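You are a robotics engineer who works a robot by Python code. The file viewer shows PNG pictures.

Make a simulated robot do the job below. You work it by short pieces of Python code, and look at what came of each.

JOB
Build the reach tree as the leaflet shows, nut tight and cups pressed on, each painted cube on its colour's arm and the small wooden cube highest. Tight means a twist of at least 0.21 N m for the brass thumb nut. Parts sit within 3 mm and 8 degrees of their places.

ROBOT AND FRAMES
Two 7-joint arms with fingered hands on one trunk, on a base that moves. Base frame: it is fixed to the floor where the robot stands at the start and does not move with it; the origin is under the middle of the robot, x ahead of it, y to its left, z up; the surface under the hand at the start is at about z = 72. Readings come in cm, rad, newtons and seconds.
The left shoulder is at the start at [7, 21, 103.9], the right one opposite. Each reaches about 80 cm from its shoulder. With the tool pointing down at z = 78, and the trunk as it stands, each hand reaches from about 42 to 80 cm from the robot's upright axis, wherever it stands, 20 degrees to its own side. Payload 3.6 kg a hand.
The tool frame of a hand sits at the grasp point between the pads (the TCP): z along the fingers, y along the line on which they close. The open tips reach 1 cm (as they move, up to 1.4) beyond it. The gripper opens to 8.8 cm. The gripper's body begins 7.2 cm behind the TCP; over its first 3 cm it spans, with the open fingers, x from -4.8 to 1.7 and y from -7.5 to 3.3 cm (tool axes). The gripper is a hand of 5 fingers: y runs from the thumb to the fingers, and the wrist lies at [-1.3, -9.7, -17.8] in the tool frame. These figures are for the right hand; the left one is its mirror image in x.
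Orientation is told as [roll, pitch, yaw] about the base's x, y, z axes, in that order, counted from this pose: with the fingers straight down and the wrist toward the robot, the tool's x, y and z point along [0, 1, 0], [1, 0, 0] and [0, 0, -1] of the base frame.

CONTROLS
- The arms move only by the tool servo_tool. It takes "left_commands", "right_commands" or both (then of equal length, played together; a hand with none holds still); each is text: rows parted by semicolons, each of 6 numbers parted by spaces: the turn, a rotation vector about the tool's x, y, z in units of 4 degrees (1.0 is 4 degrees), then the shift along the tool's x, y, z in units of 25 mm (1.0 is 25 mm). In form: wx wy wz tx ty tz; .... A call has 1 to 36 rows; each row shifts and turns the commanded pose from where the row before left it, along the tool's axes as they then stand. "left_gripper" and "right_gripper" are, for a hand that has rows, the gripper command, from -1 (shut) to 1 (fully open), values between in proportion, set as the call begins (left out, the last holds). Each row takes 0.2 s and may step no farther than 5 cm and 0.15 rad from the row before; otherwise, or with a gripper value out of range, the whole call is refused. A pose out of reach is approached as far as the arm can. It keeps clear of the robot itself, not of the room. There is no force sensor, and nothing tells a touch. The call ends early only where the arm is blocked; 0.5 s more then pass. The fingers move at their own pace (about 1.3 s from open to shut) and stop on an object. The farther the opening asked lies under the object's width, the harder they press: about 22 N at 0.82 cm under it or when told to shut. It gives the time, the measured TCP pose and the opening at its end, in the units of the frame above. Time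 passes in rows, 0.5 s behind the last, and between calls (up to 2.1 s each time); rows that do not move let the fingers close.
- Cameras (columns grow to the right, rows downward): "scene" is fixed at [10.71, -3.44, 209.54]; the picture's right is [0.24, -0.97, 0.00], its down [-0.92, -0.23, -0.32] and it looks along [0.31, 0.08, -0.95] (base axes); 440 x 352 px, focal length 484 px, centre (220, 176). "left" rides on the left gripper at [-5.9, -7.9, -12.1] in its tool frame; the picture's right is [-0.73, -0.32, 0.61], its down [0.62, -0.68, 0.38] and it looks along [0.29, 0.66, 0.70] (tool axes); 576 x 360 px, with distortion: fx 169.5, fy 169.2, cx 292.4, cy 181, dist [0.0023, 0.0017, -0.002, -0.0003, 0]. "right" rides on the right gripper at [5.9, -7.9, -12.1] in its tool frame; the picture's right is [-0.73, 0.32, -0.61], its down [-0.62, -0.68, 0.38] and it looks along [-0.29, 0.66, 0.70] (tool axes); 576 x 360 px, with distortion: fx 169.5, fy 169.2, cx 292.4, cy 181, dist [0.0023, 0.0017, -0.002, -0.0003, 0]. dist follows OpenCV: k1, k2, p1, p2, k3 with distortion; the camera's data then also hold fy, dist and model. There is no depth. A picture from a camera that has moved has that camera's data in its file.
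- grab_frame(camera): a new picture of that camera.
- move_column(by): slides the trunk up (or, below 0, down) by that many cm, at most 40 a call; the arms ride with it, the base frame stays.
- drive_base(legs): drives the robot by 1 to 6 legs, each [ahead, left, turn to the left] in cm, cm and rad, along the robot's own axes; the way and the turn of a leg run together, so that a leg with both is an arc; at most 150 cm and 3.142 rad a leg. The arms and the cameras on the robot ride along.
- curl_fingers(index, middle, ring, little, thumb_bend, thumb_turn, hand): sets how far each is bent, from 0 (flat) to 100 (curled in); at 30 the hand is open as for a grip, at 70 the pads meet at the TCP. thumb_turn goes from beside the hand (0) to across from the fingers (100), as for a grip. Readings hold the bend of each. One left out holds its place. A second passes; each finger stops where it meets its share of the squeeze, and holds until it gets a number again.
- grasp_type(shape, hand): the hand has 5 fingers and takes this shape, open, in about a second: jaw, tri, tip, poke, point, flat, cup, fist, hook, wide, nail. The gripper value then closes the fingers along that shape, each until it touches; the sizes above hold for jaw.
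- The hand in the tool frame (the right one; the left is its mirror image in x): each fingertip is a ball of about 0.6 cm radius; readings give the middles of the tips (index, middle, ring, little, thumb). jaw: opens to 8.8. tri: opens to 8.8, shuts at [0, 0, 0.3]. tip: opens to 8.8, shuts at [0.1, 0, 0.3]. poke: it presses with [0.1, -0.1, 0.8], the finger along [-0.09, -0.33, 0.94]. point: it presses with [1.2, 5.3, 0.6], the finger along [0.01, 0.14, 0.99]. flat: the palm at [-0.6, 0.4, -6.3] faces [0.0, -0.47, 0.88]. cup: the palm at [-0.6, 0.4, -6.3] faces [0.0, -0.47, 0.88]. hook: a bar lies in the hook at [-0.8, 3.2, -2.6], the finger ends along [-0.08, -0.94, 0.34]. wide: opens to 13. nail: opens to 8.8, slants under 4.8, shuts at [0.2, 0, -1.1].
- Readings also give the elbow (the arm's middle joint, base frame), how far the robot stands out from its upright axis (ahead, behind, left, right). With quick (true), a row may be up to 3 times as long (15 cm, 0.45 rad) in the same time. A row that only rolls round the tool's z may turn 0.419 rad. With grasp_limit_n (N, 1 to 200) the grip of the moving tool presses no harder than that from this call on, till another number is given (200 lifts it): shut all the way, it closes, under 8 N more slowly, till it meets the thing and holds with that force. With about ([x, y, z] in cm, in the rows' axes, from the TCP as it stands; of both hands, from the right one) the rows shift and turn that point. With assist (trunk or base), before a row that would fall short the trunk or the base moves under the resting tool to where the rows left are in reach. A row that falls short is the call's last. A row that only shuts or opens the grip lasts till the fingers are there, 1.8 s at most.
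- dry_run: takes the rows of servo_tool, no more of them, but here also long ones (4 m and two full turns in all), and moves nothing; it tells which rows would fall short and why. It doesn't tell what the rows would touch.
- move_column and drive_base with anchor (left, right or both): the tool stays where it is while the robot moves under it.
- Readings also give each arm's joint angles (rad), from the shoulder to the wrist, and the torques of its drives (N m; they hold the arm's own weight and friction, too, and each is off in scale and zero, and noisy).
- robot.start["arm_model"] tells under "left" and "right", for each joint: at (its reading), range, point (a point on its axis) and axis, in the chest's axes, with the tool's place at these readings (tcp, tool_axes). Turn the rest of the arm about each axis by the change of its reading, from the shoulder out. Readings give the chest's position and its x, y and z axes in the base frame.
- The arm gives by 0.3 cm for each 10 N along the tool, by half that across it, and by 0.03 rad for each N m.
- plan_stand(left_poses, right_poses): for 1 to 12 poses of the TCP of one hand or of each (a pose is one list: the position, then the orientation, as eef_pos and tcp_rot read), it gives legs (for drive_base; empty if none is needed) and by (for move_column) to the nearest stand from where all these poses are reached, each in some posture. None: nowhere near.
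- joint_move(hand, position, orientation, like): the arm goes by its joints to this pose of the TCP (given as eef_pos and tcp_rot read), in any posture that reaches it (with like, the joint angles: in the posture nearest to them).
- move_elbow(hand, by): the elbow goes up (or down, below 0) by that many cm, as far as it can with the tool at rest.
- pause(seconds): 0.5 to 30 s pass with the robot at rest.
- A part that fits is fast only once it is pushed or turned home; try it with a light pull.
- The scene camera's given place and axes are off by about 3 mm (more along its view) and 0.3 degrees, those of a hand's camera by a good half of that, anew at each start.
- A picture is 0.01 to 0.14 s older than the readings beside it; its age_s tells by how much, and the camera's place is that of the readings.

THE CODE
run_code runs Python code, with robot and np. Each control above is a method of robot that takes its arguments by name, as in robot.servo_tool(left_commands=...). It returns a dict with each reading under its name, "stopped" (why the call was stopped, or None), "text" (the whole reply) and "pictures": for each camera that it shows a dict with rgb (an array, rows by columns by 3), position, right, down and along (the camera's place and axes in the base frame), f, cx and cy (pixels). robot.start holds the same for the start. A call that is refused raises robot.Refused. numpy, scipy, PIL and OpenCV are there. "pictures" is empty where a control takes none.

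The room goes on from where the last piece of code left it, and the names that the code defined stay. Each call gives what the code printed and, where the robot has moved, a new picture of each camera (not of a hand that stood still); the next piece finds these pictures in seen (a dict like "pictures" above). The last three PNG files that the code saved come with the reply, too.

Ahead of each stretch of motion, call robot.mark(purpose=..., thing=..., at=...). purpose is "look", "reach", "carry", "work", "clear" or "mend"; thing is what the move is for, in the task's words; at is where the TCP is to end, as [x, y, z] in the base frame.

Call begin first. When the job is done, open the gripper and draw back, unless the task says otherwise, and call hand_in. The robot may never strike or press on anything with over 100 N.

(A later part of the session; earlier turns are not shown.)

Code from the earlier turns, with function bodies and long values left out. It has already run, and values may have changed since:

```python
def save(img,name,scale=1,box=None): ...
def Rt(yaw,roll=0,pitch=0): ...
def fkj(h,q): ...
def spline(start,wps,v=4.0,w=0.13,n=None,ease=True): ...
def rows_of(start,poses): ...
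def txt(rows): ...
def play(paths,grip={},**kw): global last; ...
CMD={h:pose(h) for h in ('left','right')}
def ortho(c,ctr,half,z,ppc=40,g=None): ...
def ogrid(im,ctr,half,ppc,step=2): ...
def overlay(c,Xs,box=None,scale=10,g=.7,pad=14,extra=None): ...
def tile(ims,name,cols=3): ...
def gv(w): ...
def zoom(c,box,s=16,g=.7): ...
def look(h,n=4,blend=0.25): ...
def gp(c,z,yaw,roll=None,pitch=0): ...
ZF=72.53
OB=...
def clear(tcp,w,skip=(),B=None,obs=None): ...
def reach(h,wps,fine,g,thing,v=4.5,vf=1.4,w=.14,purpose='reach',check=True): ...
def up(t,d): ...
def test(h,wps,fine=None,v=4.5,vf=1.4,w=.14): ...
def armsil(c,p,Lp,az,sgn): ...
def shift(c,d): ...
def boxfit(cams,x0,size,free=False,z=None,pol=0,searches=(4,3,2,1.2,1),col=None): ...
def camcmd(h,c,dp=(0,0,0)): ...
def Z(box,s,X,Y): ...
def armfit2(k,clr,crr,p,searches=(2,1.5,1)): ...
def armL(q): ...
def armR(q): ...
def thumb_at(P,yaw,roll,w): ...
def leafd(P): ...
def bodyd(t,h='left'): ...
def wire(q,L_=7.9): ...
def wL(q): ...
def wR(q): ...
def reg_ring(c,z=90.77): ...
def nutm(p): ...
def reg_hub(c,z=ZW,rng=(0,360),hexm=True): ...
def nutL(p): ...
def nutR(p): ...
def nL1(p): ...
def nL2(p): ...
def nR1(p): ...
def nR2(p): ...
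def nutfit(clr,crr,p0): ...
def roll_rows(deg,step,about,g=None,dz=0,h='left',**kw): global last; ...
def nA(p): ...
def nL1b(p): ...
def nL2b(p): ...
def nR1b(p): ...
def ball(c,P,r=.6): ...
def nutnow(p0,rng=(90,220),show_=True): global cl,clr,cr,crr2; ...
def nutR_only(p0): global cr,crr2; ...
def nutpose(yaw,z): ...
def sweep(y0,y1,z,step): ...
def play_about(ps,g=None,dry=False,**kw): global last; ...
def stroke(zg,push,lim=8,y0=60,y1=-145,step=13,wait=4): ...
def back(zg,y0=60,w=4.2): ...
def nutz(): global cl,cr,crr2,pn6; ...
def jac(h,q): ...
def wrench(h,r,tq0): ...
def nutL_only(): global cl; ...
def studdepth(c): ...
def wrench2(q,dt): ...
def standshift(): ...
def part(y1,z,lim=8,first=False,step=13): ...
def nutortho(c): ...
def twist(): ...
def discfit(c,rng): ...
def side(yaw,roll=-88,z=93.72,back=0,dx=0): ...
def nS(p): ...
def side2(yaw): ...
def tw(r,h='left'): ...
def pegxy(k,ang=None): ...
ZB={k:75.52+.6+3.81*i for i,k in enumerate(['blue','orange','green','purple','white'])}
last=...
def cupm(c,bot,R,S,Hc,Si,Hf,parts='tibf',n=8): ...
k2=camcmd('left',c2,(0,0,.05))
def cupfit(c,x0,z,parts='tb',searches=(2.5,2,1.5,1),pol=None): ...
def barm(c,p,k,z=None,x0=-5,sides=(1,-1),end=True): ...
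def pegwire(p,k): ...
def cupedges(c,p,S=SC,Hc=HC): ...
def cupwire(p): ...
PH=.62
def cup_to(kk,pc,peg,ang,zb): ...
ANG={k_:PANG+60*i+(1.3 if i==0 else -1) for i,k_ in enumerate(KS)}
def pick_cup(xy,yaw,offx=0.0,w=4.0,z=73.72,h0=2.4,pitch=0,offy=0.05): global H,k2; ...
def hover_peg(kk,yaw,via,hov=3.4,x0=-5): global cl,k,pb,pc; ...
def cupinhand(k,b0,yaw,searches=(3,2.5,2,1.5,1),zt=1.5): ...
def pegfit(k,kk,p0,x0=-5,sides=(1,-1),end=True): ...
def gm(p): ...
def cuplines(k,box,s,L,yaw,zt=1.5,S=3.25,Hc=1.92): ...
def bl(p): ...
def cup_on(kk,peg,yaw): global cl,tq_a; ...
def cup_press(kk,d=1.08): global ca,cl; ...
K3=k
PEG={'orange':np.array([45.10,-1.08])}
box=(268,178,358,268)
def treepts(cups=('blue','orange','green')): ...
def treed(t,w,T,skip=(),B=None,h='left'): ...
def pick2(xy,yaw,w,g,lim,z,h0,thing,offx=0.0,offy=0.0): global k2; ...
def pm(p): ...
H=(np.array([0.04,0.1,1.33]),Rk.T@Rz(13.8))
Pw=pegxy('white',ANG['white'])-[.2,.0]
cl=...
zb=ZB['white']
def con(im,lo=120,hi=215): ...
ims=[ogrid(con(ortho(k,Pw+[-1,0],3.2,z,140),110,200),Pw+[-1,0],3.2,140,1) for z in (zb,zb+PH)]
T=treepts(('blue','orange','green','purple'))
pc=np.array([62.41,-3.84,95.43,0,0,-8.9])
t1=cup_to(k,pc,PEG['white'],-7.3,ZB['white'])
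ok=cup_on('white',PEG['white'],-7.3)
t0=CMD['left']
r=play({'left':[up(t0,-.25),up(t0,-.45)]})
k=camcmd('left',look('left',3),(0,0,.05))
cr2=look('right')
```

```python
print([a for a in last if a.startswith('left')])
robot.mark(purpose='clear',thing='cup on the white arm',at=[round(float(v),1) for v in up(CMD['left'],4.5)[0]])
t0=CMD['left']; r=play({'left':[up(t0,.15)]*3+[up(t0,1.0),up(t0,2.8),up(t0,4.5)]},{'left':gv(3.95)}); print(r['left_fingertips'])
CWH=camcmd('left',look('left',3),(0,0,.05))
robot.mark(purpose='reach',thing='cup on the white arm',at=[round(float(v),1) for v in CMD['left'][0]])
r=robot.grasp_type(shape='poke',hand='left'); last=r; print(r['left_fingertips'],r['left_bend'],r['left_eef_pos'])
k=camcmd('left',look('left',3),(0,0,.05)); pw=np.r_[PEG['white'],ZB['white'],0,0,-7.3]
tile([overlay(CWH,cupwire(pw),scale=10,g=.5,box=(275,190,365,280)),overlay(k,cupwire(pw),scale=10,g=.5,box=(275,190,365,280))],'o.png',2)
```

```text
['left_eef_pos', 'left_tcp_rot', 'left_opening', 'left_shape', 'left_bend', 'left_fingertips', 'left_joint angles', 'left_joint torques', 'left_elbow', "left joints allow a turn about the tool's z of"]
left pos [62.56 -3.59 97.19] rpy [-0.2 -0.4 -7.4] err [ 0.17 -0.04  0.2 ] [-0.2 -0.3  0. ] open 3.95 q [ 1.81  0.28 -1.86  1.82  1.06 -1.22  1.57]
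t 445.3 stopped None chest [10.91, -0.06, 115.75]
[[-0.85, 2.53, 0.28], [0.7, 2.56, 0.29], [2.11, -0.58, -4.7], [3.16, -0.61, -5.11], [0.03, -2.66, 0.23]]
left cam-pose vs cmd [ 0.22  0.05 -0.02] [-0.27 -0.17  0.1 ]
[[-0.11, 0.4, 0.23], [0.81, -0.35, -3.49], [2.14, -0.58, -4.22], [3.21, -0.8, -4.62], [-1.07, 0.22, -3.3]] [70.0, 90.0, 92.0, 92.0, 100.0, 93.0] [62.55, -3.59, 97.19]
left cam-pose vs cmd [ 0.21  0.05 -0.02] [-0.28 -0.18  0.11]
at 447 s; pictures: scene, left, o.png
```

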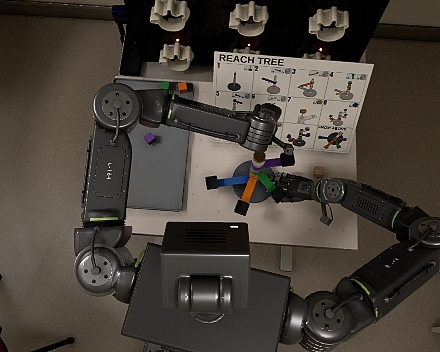

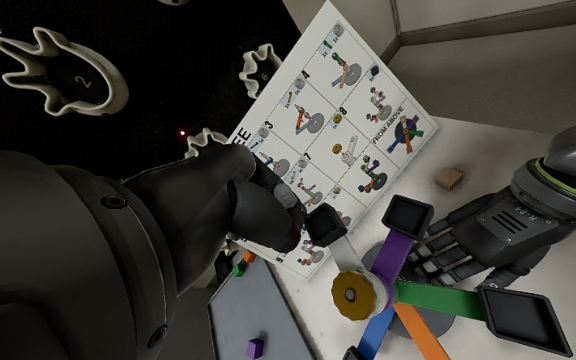

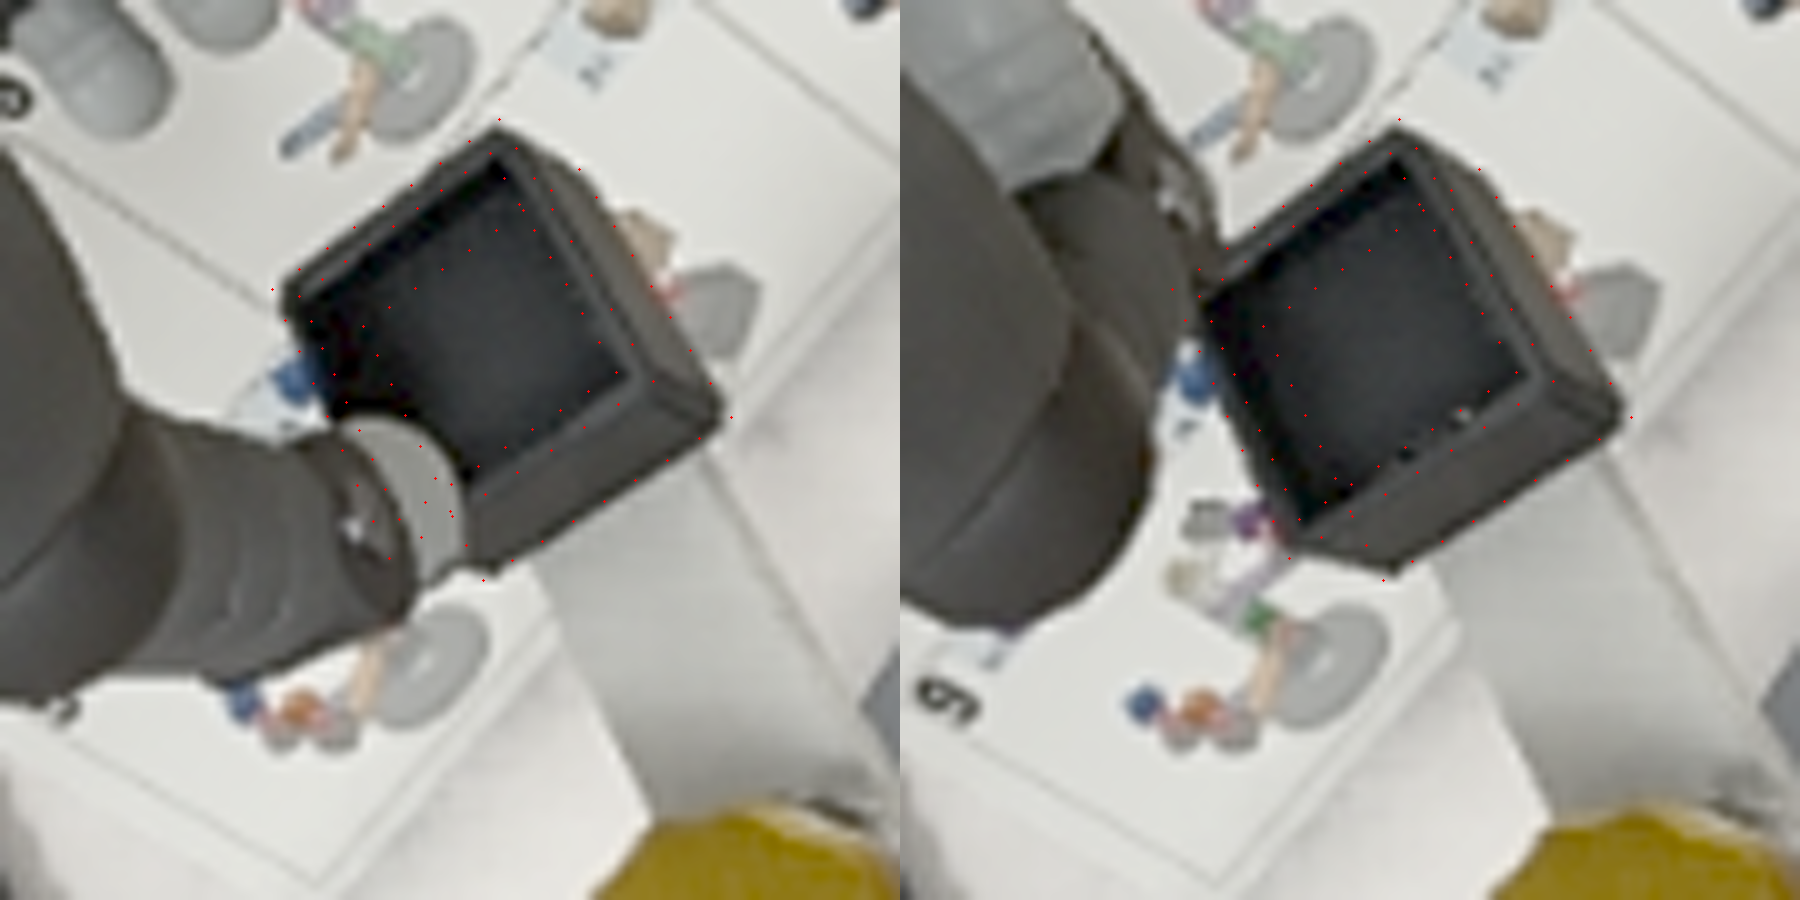

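```python
def pokepose(kk,yaw,dz):
    R=Rt(yaw,0); p=np.r_[PEG[kk],0]-R@np.array([-.11,.45,0]); p[2]=ZB[kk]+1.93+dz; return p,R
def rep(r,tq0):
    w=wrench2(r['left_joint angles'],np.array(r['left_joint torques'])-tq0); print('   ez',round(r['left_eef_pos'][2]-CMD['left'][0][2],2),'tip',r['left_fingertips'][0],'force',w[:3].round(1)); return w
robot.mark(purpose='work',thing='cup on the white arm',at=[round(float(v),1) for v in pokepose('white',-7.3,0)[0]])
r=play({'left':[pokepose('white',-7.3,d) for d in (2.3,1.1,.45)]}); tq0=np.array(r['left_joint torques']); rep(r,tq0)
r=play({'left':[pokepose('white',-7.3,d) for d in (0,-.4,-.75)]}); w=rep(r,tq0)
```

```text
left pos [62.23 -3.44 93.83] rpy [-0.2 -0.4 -7.4] err [ 0.14 -0.08  0.09] [-0.2 -0.4 -0.1] open 0.0 q [ 1.75  0.28 -1.9   1.83  0.98 -1.2   1.62]
t 448.2 stopped None chest [10.92, -0.06, 115.75]
   ez 0.09 tip [-0.14, -0.1, 0.22] force [0. 0. 0.]
left pos [62.32 -3.49 93.65] rpy [-0.5 -0.9 -7.4] err [ 0.23 -0.13  1.11] [-0.6 -0.8 -0.1] open 0.0 q [ 1.75  0.27 -1.92  1.81  0.96 -1.19  1.63]
t 449.5 stopped None chest [10.8, 0.04, 115.91]
   ez 1.11 tip [-0.19, -0.33, 0.24] force [ -3.2   1.  -16.5]
at 449 s; pictures: scene, left
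```

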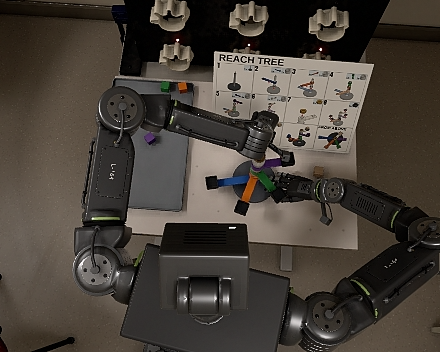

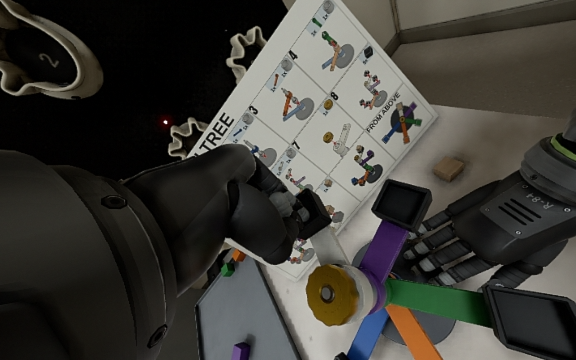

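```python
q=np.array(r['left_joint angles']); pp,RR,J,pt=fkj('left',q); print('dtq',np.array(r['left_joint torques'])-tq0,'per 10 N down',(J[:3].T/100)@np.array([0,0,-10.]))
cl=look('left',4); save(zoom(cl,box,10,.45),'o.png')
print(cl['tcp'][0], CMD['left'][0])
```

```text
dtq [-7.7  -0.75 -6.35  2.46  1.98 -0.04 -0.07] per 10 N down [-4.46 -0.44 -3.52  0.71  0.9  -0.06 -0.08]
left cam-pose vs cmd [ 0.17 -0.02  1.  ] [-0.65 -0.73 -0.12]
[62.26 -3.39 93.54] [62.09 -3.36 92.54]
at 449 s; pictures: o.png
```

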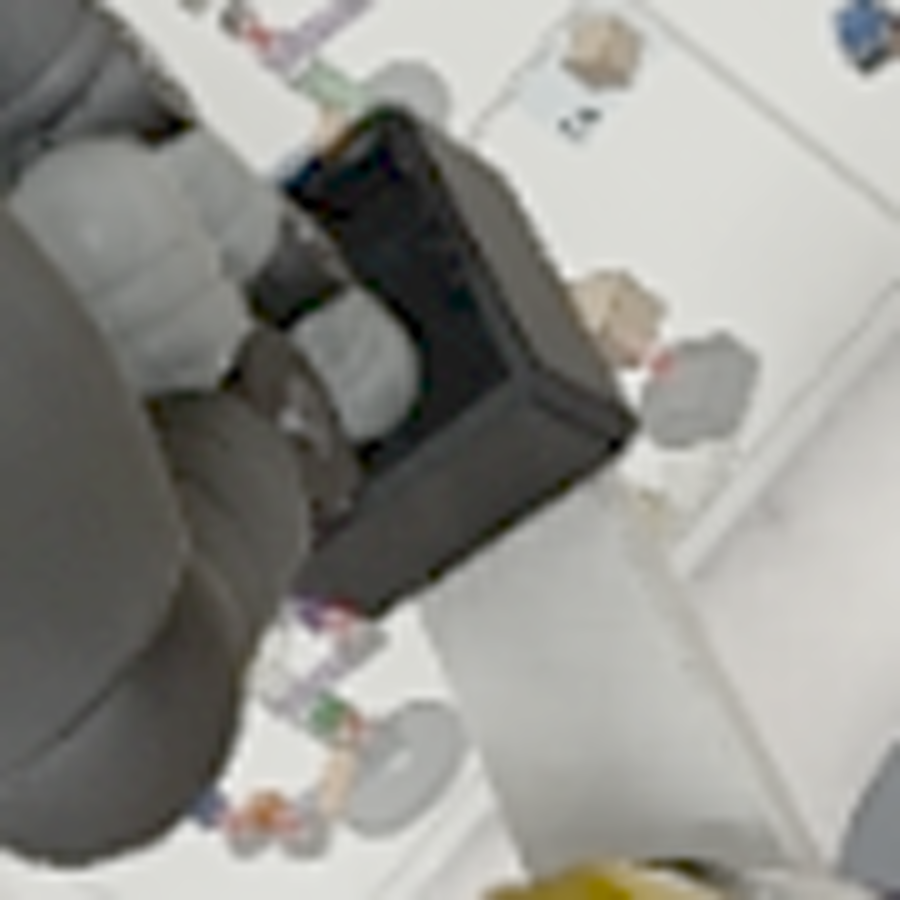

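```python
r=play({'left':[pokepose('white',-7.3,d) for d in (-1.05,-1.25)]}); w=rep(r,tq0); print(np.array(r['left_joint torques'])-tq0)
T=treepts(tuple(ZB)); 
PB=np.array([(-.1,0,.25,.62),(-.1,.4,-.8,.7),(-.2,1.2,-2.4,.8),(-.4,2.2,-4.2,.85),(-.7,2.7,-6,1.2),(.8,1.8,-2.2,.85),(.8,-.3,-3.3,.7),(.8,2.3,-4.1,.85),(-1.07,.2,-3.3,.7),(-1.2,-1.2,-3.3,.9),(-.8,-2.6,-4.3,1.2),(.3,-3,-6.2,1.7),(2.2,1.6,-2.2,.85),(2.2,0,-3,.7),(2.2,2.1,-4.1,.85),(3.4,1,-3.3,.8),(3.3,0,-4.2,.7),(3.6,1.8,-5.2,.9),(2.2,2.6,-6,1.2),(3.6,1.5,-7,1.2),(1.5,-1,-8.5,3.2)])
PEG['green']=np.array([49.85,-9.95]); PEG['blue']=np.array([51.48,9.17])
for kk in ('purple','green','orange'):
    i=list(ZB).index(kk); print(kk,[(y,treed(pokepose(kk,y,.3),0,T,skip=(i+1,i+11),B=PB)[:2]) for y in (-40,-25,-7,10,23)])
```

```text
left pos [62.39 -3.54 93.39] rpy [-0.3 -0.7 -7.4] err [ 0.3  -0.18  1.35] [-0.4 -0.7 -0.1] open 0.0 q [ 1.74  0.26 -1.92  1.81  0.96 -1.19  1.62]
t 450.6 stopped None chest [10.83, -0.02, 115.92]
   ez 1.35 tip [-0.21, -0.31, 0.08] force [ -3.7   0.8 -25.2]
[-11.78  -2.11  -9.32   3.01   2.87  -0.14  -0.33]
purple [(-40, (1.24, 15)), (-25, (0.97, 15)), (-7, (0.7, 15)), (10, (1.19, 15)), (23, (1.44, 15))]
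green [(-40, (2.89, 0)), (-25, (2.68, 0)), (-7, (3.0, 0)), (10, (3.41, 0)), (23, (3.68, 0))]
orange [(-40, (4.9, 13)), (-25, (5.03, 13)), (-7, (5.43, 13)), (10, (5.7, 0)), (23, (5.82, 0))]
at 451 s; pictures: scene
```

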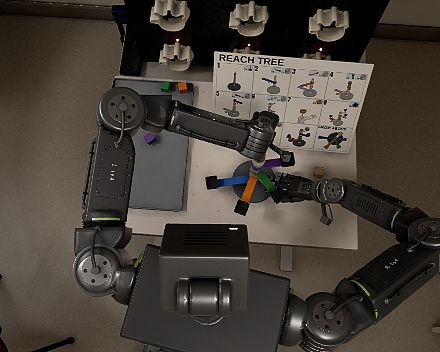

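```python
def pokepose(kk,yaw,dz):
    R=Rt(yaw,0); p=np.r_[PEG[kk],0]-R@np.array([-.12,.05,0]); p[2]=ZB[kk]+1.93+dz; return p,R
def poke(kk,yaw,via,depth=-1.25,v=3.0):
    i=list(ZB).index(kk); W=via+[pokepose(kk,yaw,2.4)]; fine=[pokepose(kk,yaw,d) for d in (1.2,.5,-.1,-.7,depth)]
    ps=spline(CMD['left'],W,v,.14); d=[treed(p,0,T,B=PB)[:2] for p in ps]; print(d, treed(fine[2],0,T,skip=(i+1,i+11),B=PB))
    ps+=fine; r=robot.dry_run(left_commands=txt(rows_of(CMD['left'],ps))); print(len(ps),r['text'].split('\n')[0])
    if 'every row' not in r['text'] or min(a for a,b in d[1:])<0.45: return None
    robot.mark(purpose='work',thing='cup on the %s arm'%kk,at=[round(float(x),1) for x in pokepose(kk,yaw,0)[0]])
    r=play({'left':ps}); print('  ez',round(r['left_eef_pos'][2]-CMD['left'][0][2],2),r['left_fingertips'][0],r['left_joint torques'],r['left_elbow'])
    c=look('left',3); save(zoom(c,box,10,.45),'o.png'); return r
v1=(pokepose('white',-7.3,2.4)[0]*.35+pokepose('purple',20,6.0)[0]*.65,Rt(12,0))
r=poke('purple',20,[up(CMD['left'],3.7),v1,pokepose('purple',20,4.6)])
```

```text
[(0.64, 15), (1.85, 15), (1.48, 15), (2.06, 15), (3.05, 15), (2.15, 15), (1.53, 15)] (0.98, 15, array([ 3.6,  1.8, -5.2,  0.9]))
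12 every row is in reach
left pos [59.14 -9.86 89.51] rpy [-0.6 -0.7 19.9] err [ 0.21 -0.1   1.28] [-0.3 -0.9 -0.1] open 0.0 q [ 1.72 -0.13 -2.02  1.56  1.13 -1.42  2.16]
t 453.7 stopped None chest [10.61, 0.0, 116.27]
  ez 1.28 [-0.27, -0.21, 0.16] [0.41, 0.25, -1.06, 1.4, 2.31, 1.02, -0.33] [47.85, 14.48, 119.38]
left cam-pose vs cmd [0.34 0.01 1.22] [-0.48 -0.85 -0.06]
at 454 s; pictures: scene, left, o.png
```

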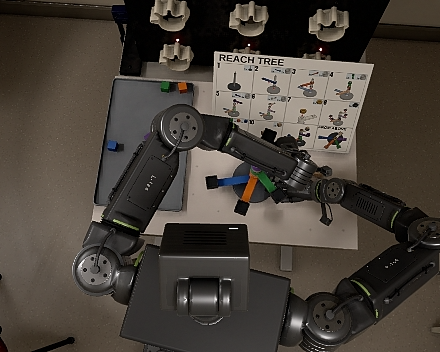

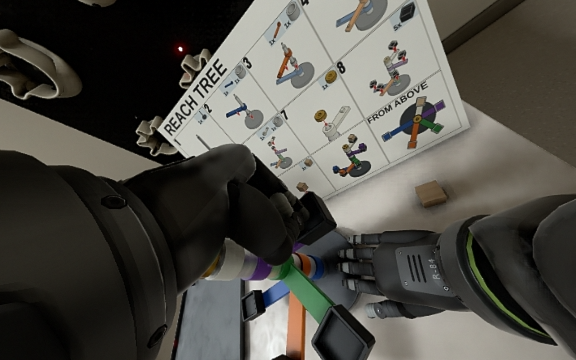

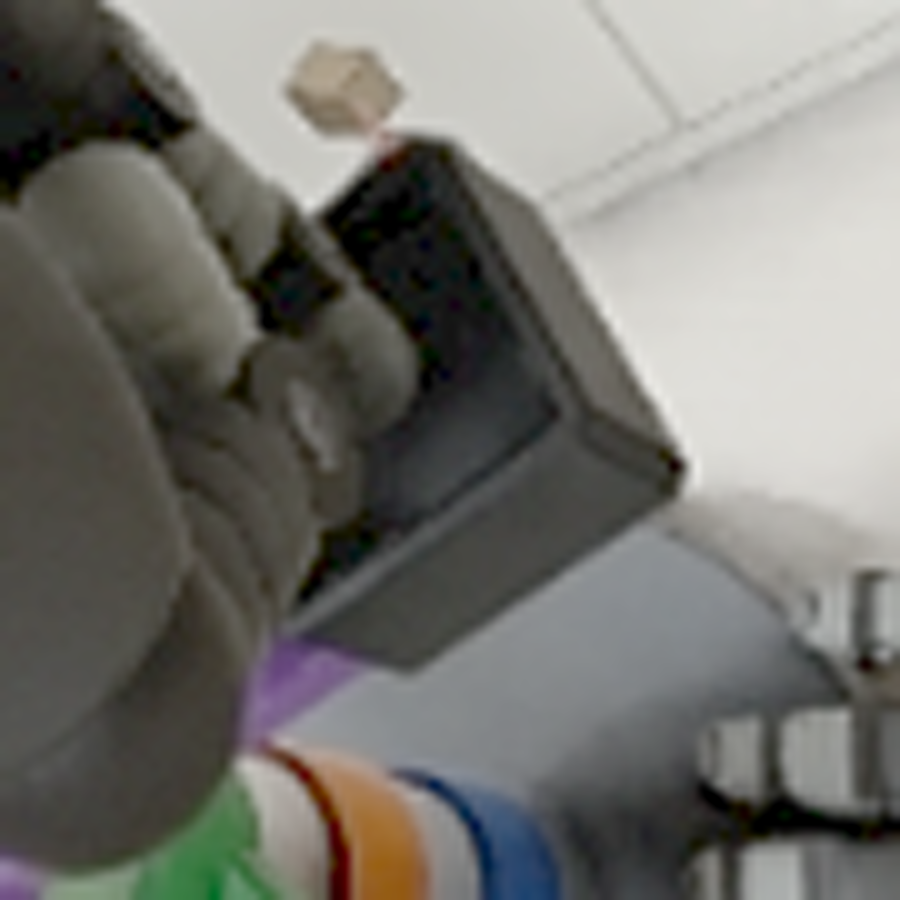

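```python
r=poke('green',-12,[up(CMD['left'],3.8),(np.array([55.,-12,92]),Rt(6,0)),(np.array([50.6,-10.8,90.3]),Rt(-9,0))])
```

```text
[(0.64, 14), (1.9, 14), (2.04, 14), (3.15, 0), (3.06, 0), (2.77, 13), (1.99, 13)] (2.59, 0, array([ 3.6,  1.5, -7. ,  1.2]))
12 every row is in reach
left pos [ 50.08 -10.06  85.54] rpy [ -0.5  -0.7 -12. ] err [ 0.25 -0.24  1.12] [-0.7 -0.6  0. ] open 0.0 q [ 1.65 -0.01 -2.06  1.97  0.78 -1.31  2.04]
t 457.0 stopped None chest [10.72, -0.08, 115.79]
  ez 1.12 [-0.28, -0.62, -0.01] [1.59, 0.04, -2.84, 0.73, 2.39, 0.74, -0.4] [48.58, 17.94, 117.02]
left cam-pose vs cmd [ 0.26 -0.01  1.03] [-0.58 -0.56  0.03]
at 457 s; pictures: scene, left, o.png
```

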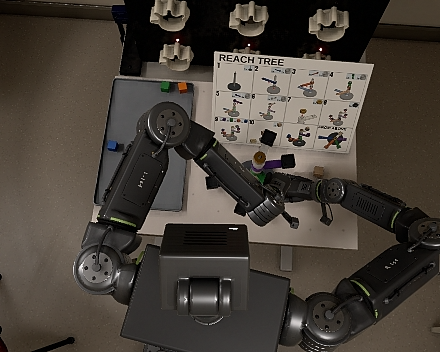

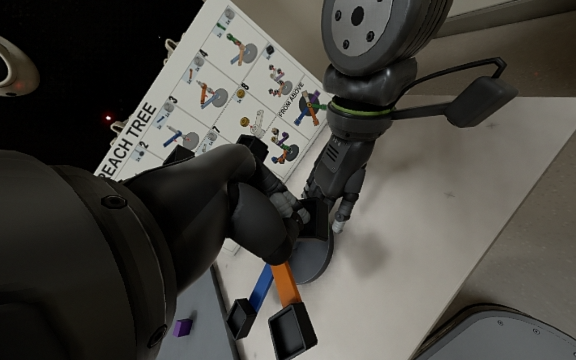

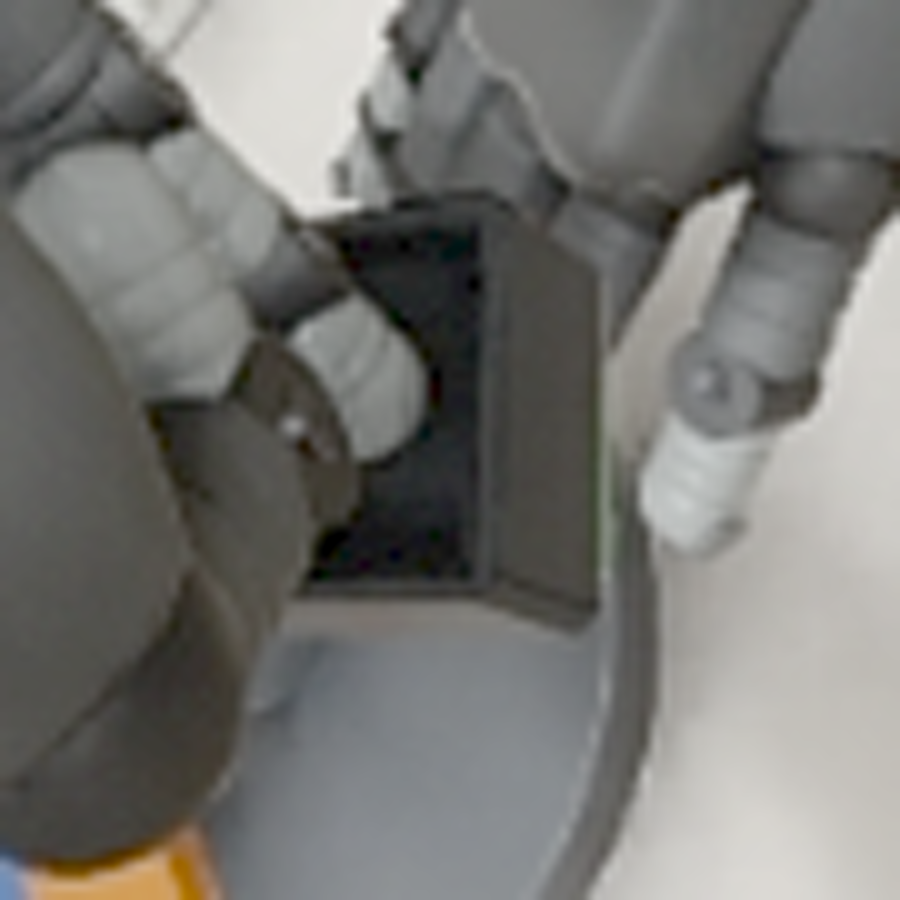

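```python
q=np.array(r['left_joint angles']); pp,RR,J,pt=fkj('left',q); print('per 10 N down',(J[:3].T/100)@np.array([0,0,-10.]))
PEG['orange']=np.array([45.18,-1.05])
r=poke('orange',-9,[up(CMD['left'],3.8),(np.array([46.8,-5,87.8]),Rt(-10,0)),(np.array([45.3,-1.6,86.0]),Rt(-9,0))],depth=-1.3)
q=np.array(r['left_joint angles']); pp,RR,J,pt=fkj('left',q); print('per 10 N down',(J[:3].T/100)@np.array([0,0,-10.]), 'dtq',np.array(r['left_joint torques'])-[9.15,.27,4.1,1.09,.17,.34,-.08])
```

```text
per 10 N down [-3.23 -0.25 -3.05  0.3   0.89  0.34 -0.08]
[(0.85, 13), (2.07, 13), (1.67, 13), (3.26, 0), (4.08, 12), (2.9, 12), (1.95, 12)] (5.07, 13, array([-0.7,  2.7, -6. ,  1.2]))
12 every row is in reach
left pos [45.42 -1.21 81.51] rpy [-0.5 -0.5 -9.3] err [ 0.27 -0.29  0.95] [-0.5 -0.4 -0.3] open 0.0 q [ 1.66  0.08 -2.3   2.24  0.57 -1.36  2.34]
t 460.0 stopped None chest [10.78, -0.08, 116.14]
  ez 0.95 [-0.25, -0.46, 0.0] [3.65, 0.48, -1.36, -0.45, 1.6, 0.96, -0.29] [48.74, 21.5, 116.73]
left cam-pose vs cmd [ 0.18 -0.21  0.87] [-0.68 -0.3  -0.39]
per 10 N down [-2.76 -0.2  -2.43 -0.19  0.75  0.6  -0.08] dtq [-5.5   0.21 -5.46 -1.54  1.43  0.62 -0.21]
at 460 s; pictures: scene, left, o.png
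```

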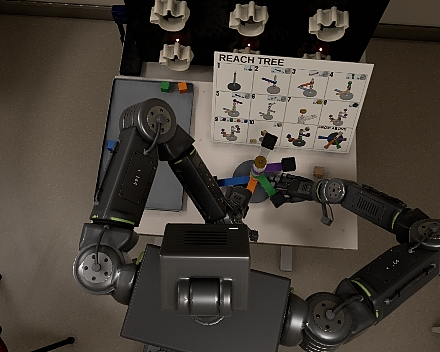

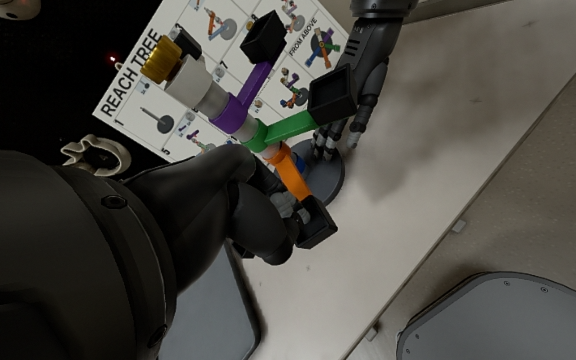

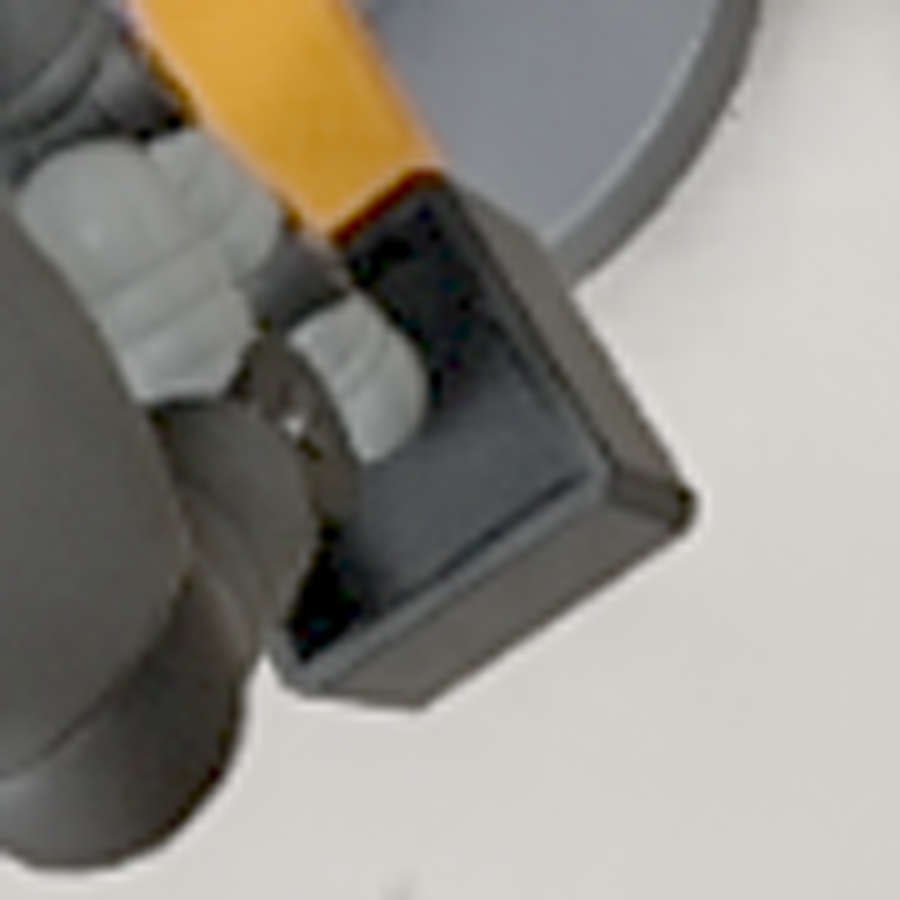

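```python
cs0=look('scene')
robot.mark(purpose='clear',thing='cup on the orange arm',at=[round(float(x),1) for x in pokepose('orange',-9,3.2)[0]])
r=play({'left':[pokepose('orange',-9,d) for d in (-1.0,-.7,-.4,-.1,.3,1.0,2.1,3.2)]})
r=robot.grasp_type(shape='tri',hand='left'); last=r; print(r['left_fingertips'],r['left_opening'])
cs1=look('scene'); k=camcmd('left',look('left',4),(0,0,.05)); KO2=k
tile([zoom(cs0,(225,125,305,205),8,.7),zoom(cs1,(225,125,305,205),8,.7)],'o.png',2)
f=cupfit(k,[*PEG['orange'],-8],ZB['orange'],'tb',(4,3,2,1.5,1)); print(f[:3]); save(overlay(k,cupwire(np.r_[f[0][:2],ZB['orange'],0,0,f[0][2]]),scale=10,g=.5),'o2.png')
```

```text
left pos [45.35 -0.97 85.  ] rpy [-0.1 -0.2 -9.2] err [ 0.2  -0.05 -0.06] [-0.1 -0.2 -0.2] open 0.0 q [ 1.73  0.12 -2.22  2.31  0.67 -1.39  2.29]
t 462.4 stopped None chest [10.92, -0.13, 116.09]
[[-0.57, 4.54, 0.31], [0.79, 4.5, 0.36], [2.12, -0.6, -4.56], [3.05, -0.64, -5.23], [-0.1, -4.68, 0.2]] 8.0
left cam-pose vs cmd [ 0.26  0.12 -0.02] [-0.06 -0.11 -0.24]
(array([45.2 , -1.01, -8.75]), 0.15605365272026828, 40)
at 465 s; pictures: scene, left, o.png, o2.png
```

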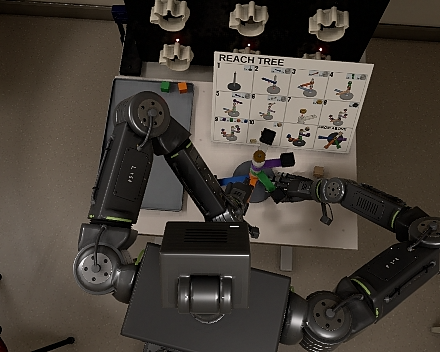

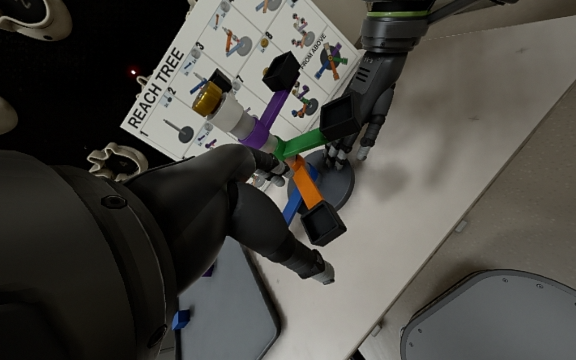

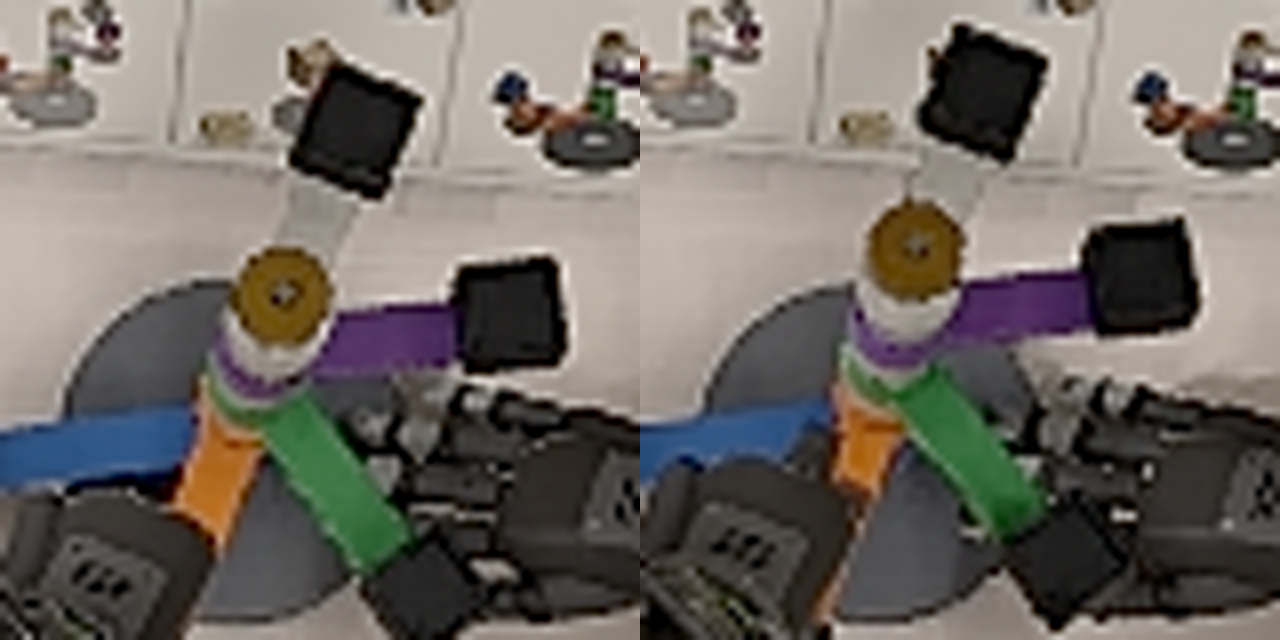

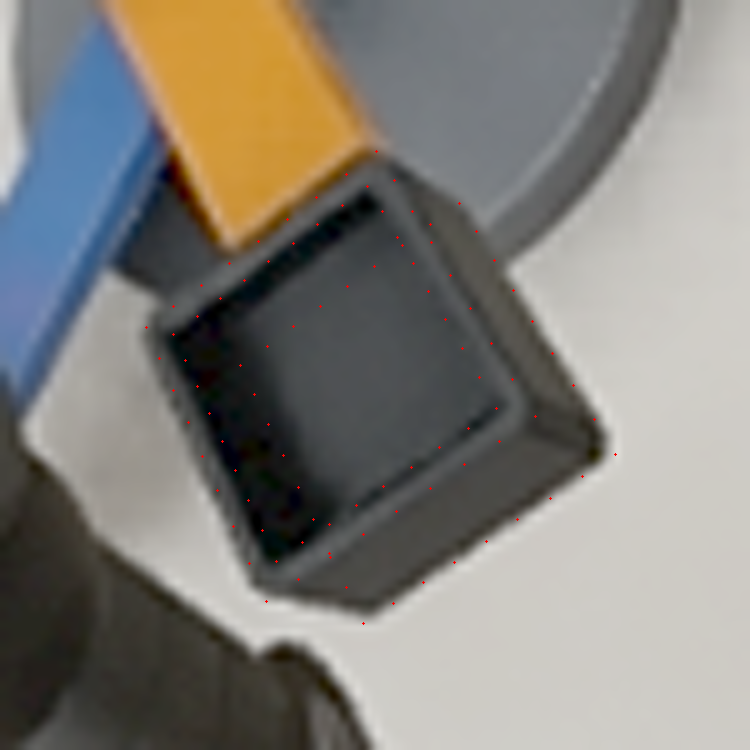

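```python
PEG['orange']=np.array([45.2,-1.01])
r=pick2(PEG['orange'],-8.8,4.2,2.7,7,ZB['orange']+1.0,3.7,'cup on the orange arm',offy=.05)
tqa=np.array(r['left_joint torques']); ka=k2; t0=CMD['left']
robot.mark(purpose='work',thing='cup on the orange arm (light pull)',at=[round(float(v),1) for v in up(t0,.4)[0]])
r=play({'left':[up(t0,.2),up(t0,.4)]}); rep(r,tqa)
kb=camcmd('left',look('left',3),(0,0,.05)); cr2=look('right')
tile([zoom(ka,box,10,.5),zoom(kb,box,10,.5)],'o.png',2); save(zoom(cr2,(260,0,380,70),12,.5),'o2.png')
```

```text
left pos [45.29 -1.01 81.23] rpy [-0.1 -0.2 -9.2] err [ 0.14 -0.01  0.  ] [-0.1 -0.2 -0.4] open 4.18 q [ 1.61  0.09 -2.31  2.22  0.55 -1.38  2.32]
t 466.0 stopped None chest [10.87, -0.04, 117.02]
   [[-0.79, 2.65, 0.33], [0.73, 2.79, 0.32], [0.06, -2.62, 0.2]]
left pos [45.43 -1.08 81.38] rpy [-0.1 -0.2 -9.1] err [ 0.28 -0.08  0.15] [-0.1 -0.2 -0.3] open 2.93 q [ 1.61  0.09 -2.3   2.22  0.55 -1.38  2.32]
t 467.5 stopped None chest [10.85, 0.02, 117.03]
  tips [[-0.69, 1.95, 0.38], [0.71, 2.0, 0.39], [2.16, -0.66, -5.23], [3.04, -0.65, -5.7], [-0.09, -2.41, 0.29]]
[57.0, 57.0, 99.0, 100.0, 55.0, 100.0]
left cam-pose vs cmd [0.22 0.11 0.09] [-0.1  -0.1  -0.32]
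left pos [45.4  -1.02 81.45] rpy [-0.1 -0.2 -9.2] err [ 0.25 -0.02 -0.18] [-0.1 -0.2 -0.4] open 2.5 q [ 1.61  0.09 -2.3   2.22  0.55 -1.38  2.31]
t 468.6 stopped None chest [11.05, -0.07, 117.06]
   ez -0.18 tip [-0.84, 1.83, 0.39] force [-1.8  1.3 10.1]
left cam-pose vs cmd [ 0.23  0.01 -0.04] [-0.06 -0.12 -0.36]
right cam-pose vs cmd [0.21 0.37 0.84] [ 2.08 -0.89  0.07]
at 469 s; pictures: scene, left, o.png, o2.png
```

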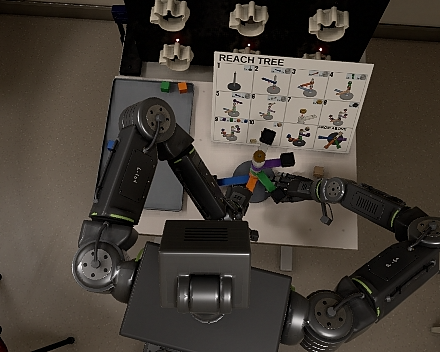

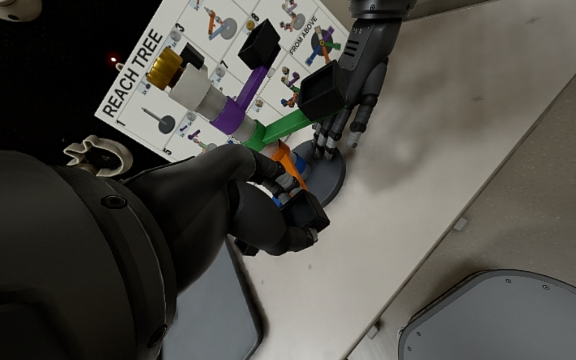

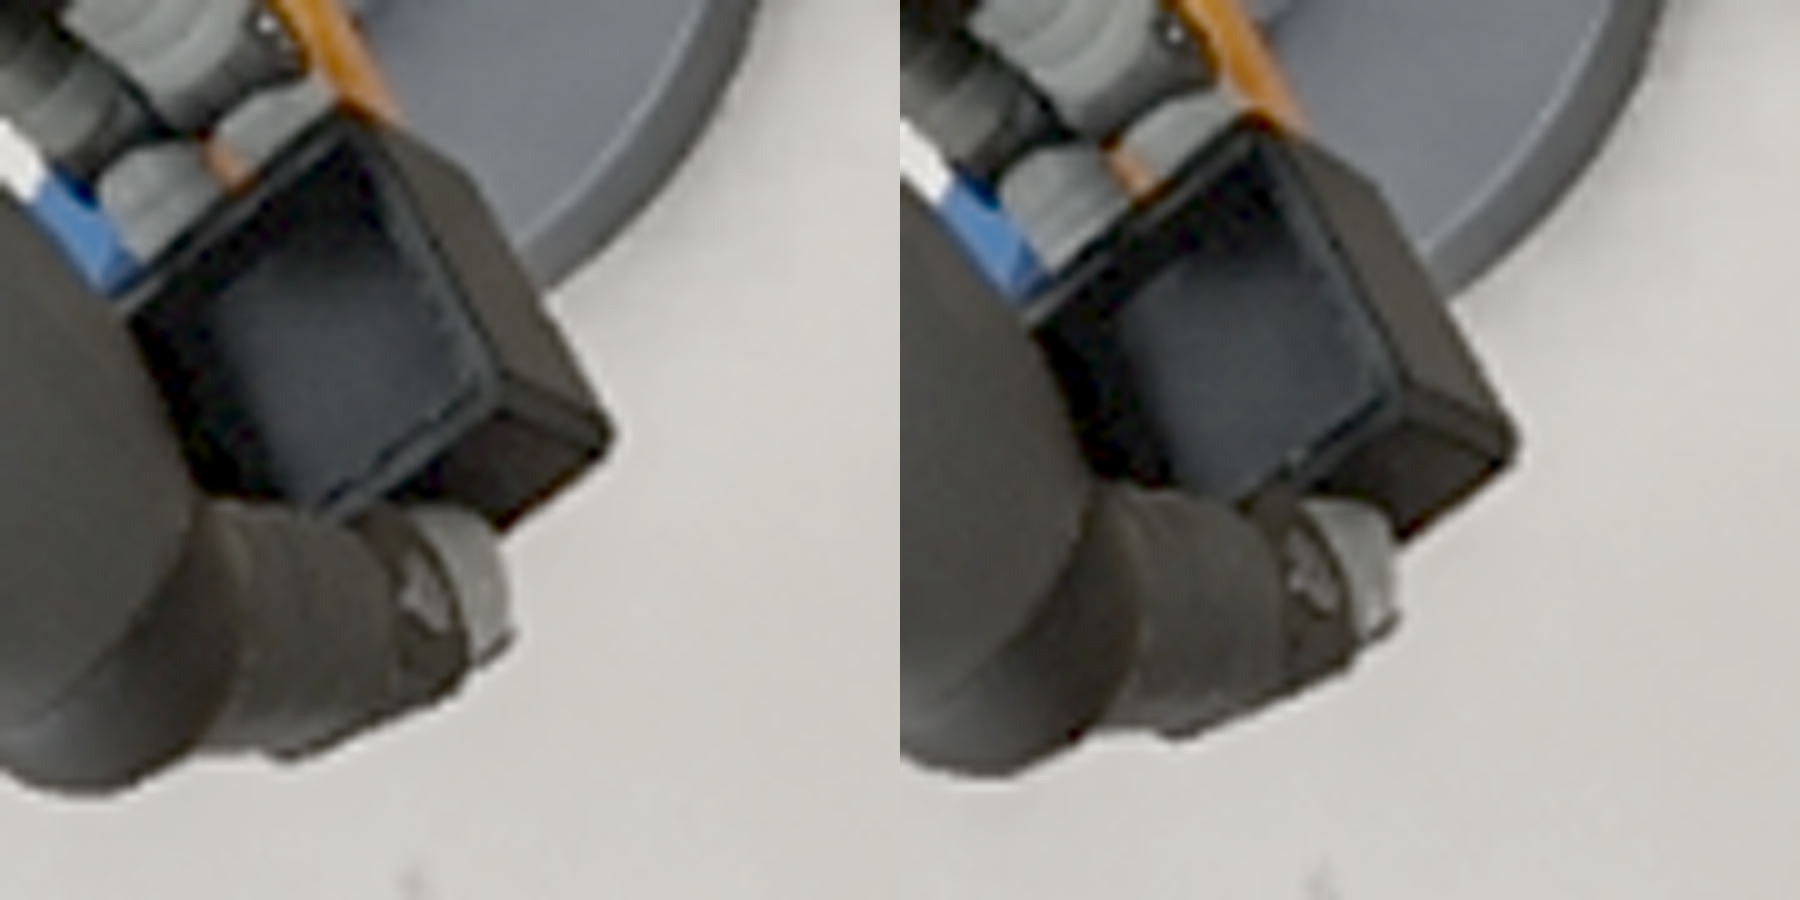

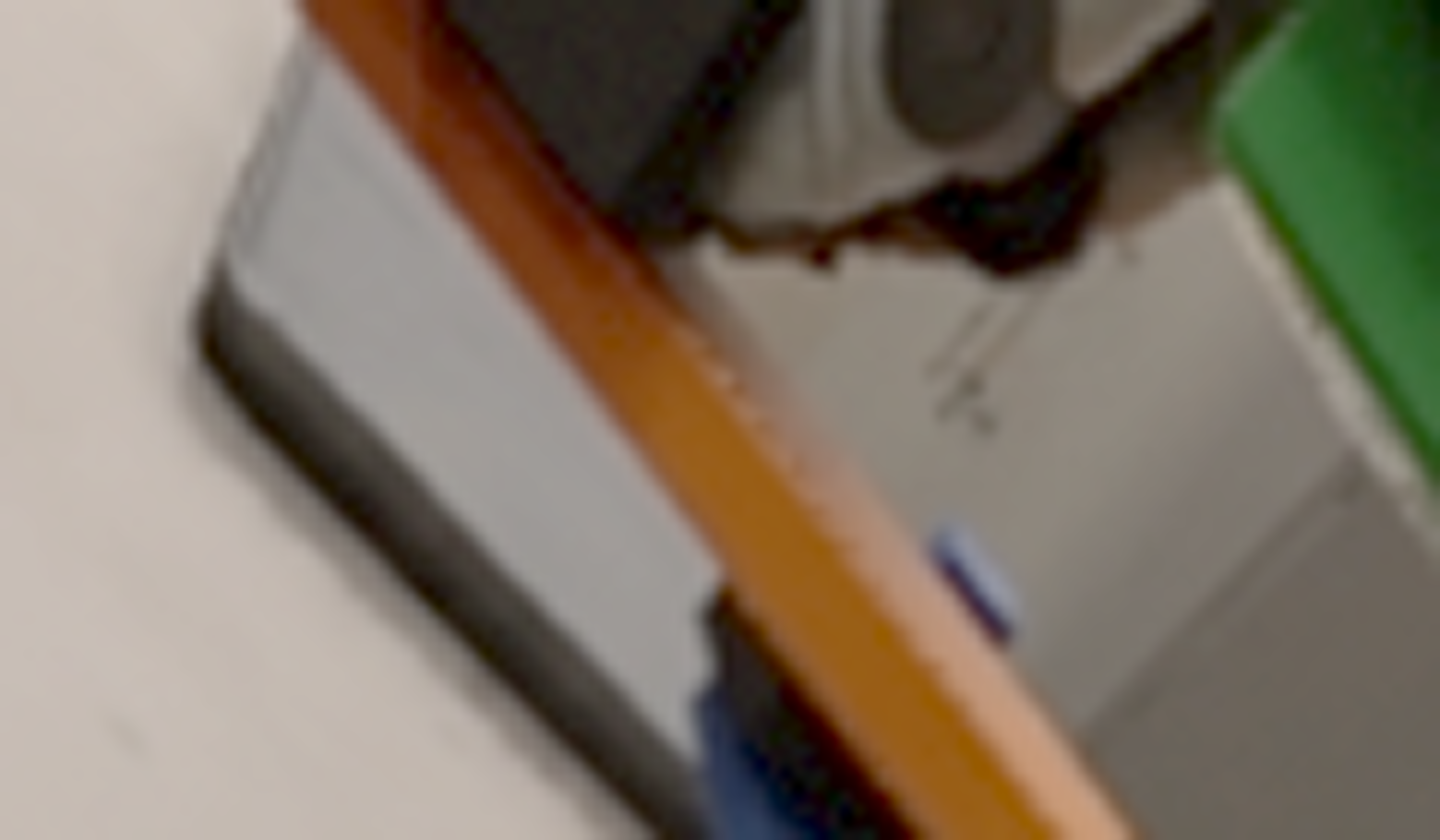

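```python
robot.mark(purpose='clear',thing='cup on the orange arm',at=[round(float(v),1) for v in t0[0]])
r=play({'left':[up(t0,.2)]*3},{'left':gv(4.2)}); print([r['left_fingertips'][i] for i in (0,1,4)])
for nm,c in (('K3',K3),):
    f,its=boxfit([c],(61.5,31.05,48),(2.45,2.45),free=True,col='purple',pol=-1); print(nm,f[:3])
OB.pop('cup5',None); T=treepts(tuple(ZB))
for y in (23.2,-66.8): print(y,treed((np.r_[PEG['purple'],ZB['purple']+3.2],Rt(y,0)),3.4,T,skip=(4,14)))
for y in (48,-42):
    t=gp((61.5,31.05),ZF+1.65,y,0); A=[up(CMD['left'],3.6),(np.array([48.5,11,86]),Rt(-9+(y+9)*.3,0)),(np.array([58.5,26.5,81.5]),Rt(-9+(y+9)*.88,0)),up(t,4.6)]; ps=test('left',A,[t]); print(y,clear(t,3.6,skip=('cubeP',)))
```

```text
left pos [45.44 -1.09 81.52] rpy [-0.1 -0.1 -9.2] err [ 0.29 -0.09  0.09] [-0.1 -0.1 -0.4] open 3.93 q [ 1.61  0.09 -2.3   2.22  0.55 -1.38  2.31]
t 469.9 stopped None chest [11.05, -0.07, 117.06]
[[-0.72, 2.68, 0.4], [0.74, 2.66, 0.38], [0.07, -2.77, 0.29]]
K3 (array([61.31, 30.92, 53.08,  2.3 ,  2.46]), 0.13053660296289432, 40)
23.2 (1.49, 15, array([ 2.2,  1.6, -2.4,  0.8]))
-66.8 (1.66, 0, array([ 0.1, -3.3, -4.2,  1.2]))
15 every row is in reach
48 (6.09, 'cubeB', 19)
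15 every row is in reach
-42 (6.42, 'cubeB', 2)
at 470 s; pictures: scene, left
```

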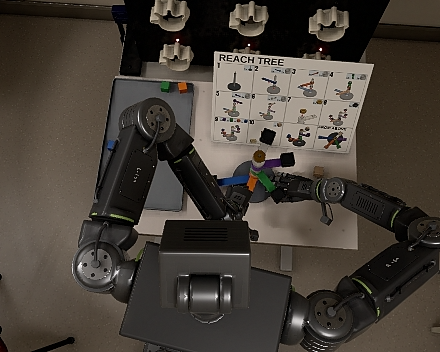

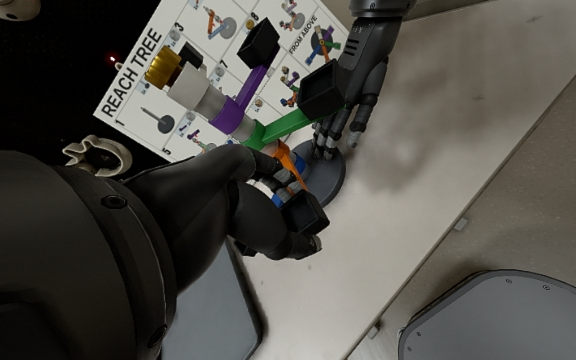

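```python
def cubehover(xy,y,A,w,thing,col,h=2.6):
    global cl,k,fc
    t=gp(xy,ZF+1.65,y,0); r=reach('left',A+[up(t,h+2.0)],[up(t,h)],gv(w),thing,vf=1.6)
    if r is None: return
    cl=look('left'); k=camcmd('left',cl,(0,0,.05))
    f,its=boxfit([k],(*xy,y),(2.4,2.4),free=True,col=col,pol=-1); print(f[:3]); fc=f[0]
    tile([overlay(k,its[0][1](fc)[0],scale=10,g=.6),ogrid(ortho(k,xy,3.5,ZF+2.4,110,.6),xy,3.5,110,1)],'o.png',2); return r
y=52; r=cubehover(np.array([61.4,30.95]),y,[up(CMD['left'],3.6),(np.array([48.5,11,86]),Rt(-9+(y+9)*.3,0)),(np.array([58.5,26.5,81.8]),Rt(-9+(y+9)*.88,0))],3.6,'purple cube','purple')
```

```text
13 rows: every row is in reach
left pos [61.63 30.84 77.16] rpy [-0.3 -0.1 51.9] err [ 0.2  -0.15  0.08] [-0.1 -0.3 -0.1] open 3.48 q [ 1.54  0.78 -2.29  1.74  0.74 -1.19  2.3 ]
t 473.2 stopped None chest [10.99, 0.02, 117.43]
  elbow [41.01, 41.11, 114.72] tips [[-0.83, 2.4, 0.3], [0.64, 2.33, 0.3], [-0.02, -2.5, 0.28]]
left cam-pose vs cmd [ 0.22 -0.05  0.13] [-0.29 -0.32 -0.12]
(array([61.33, 30.39, 52.45,  1.49,  3.96]), 0.12872358402960996, 30)
at 473 s; pictures: scene, left, o.png
```

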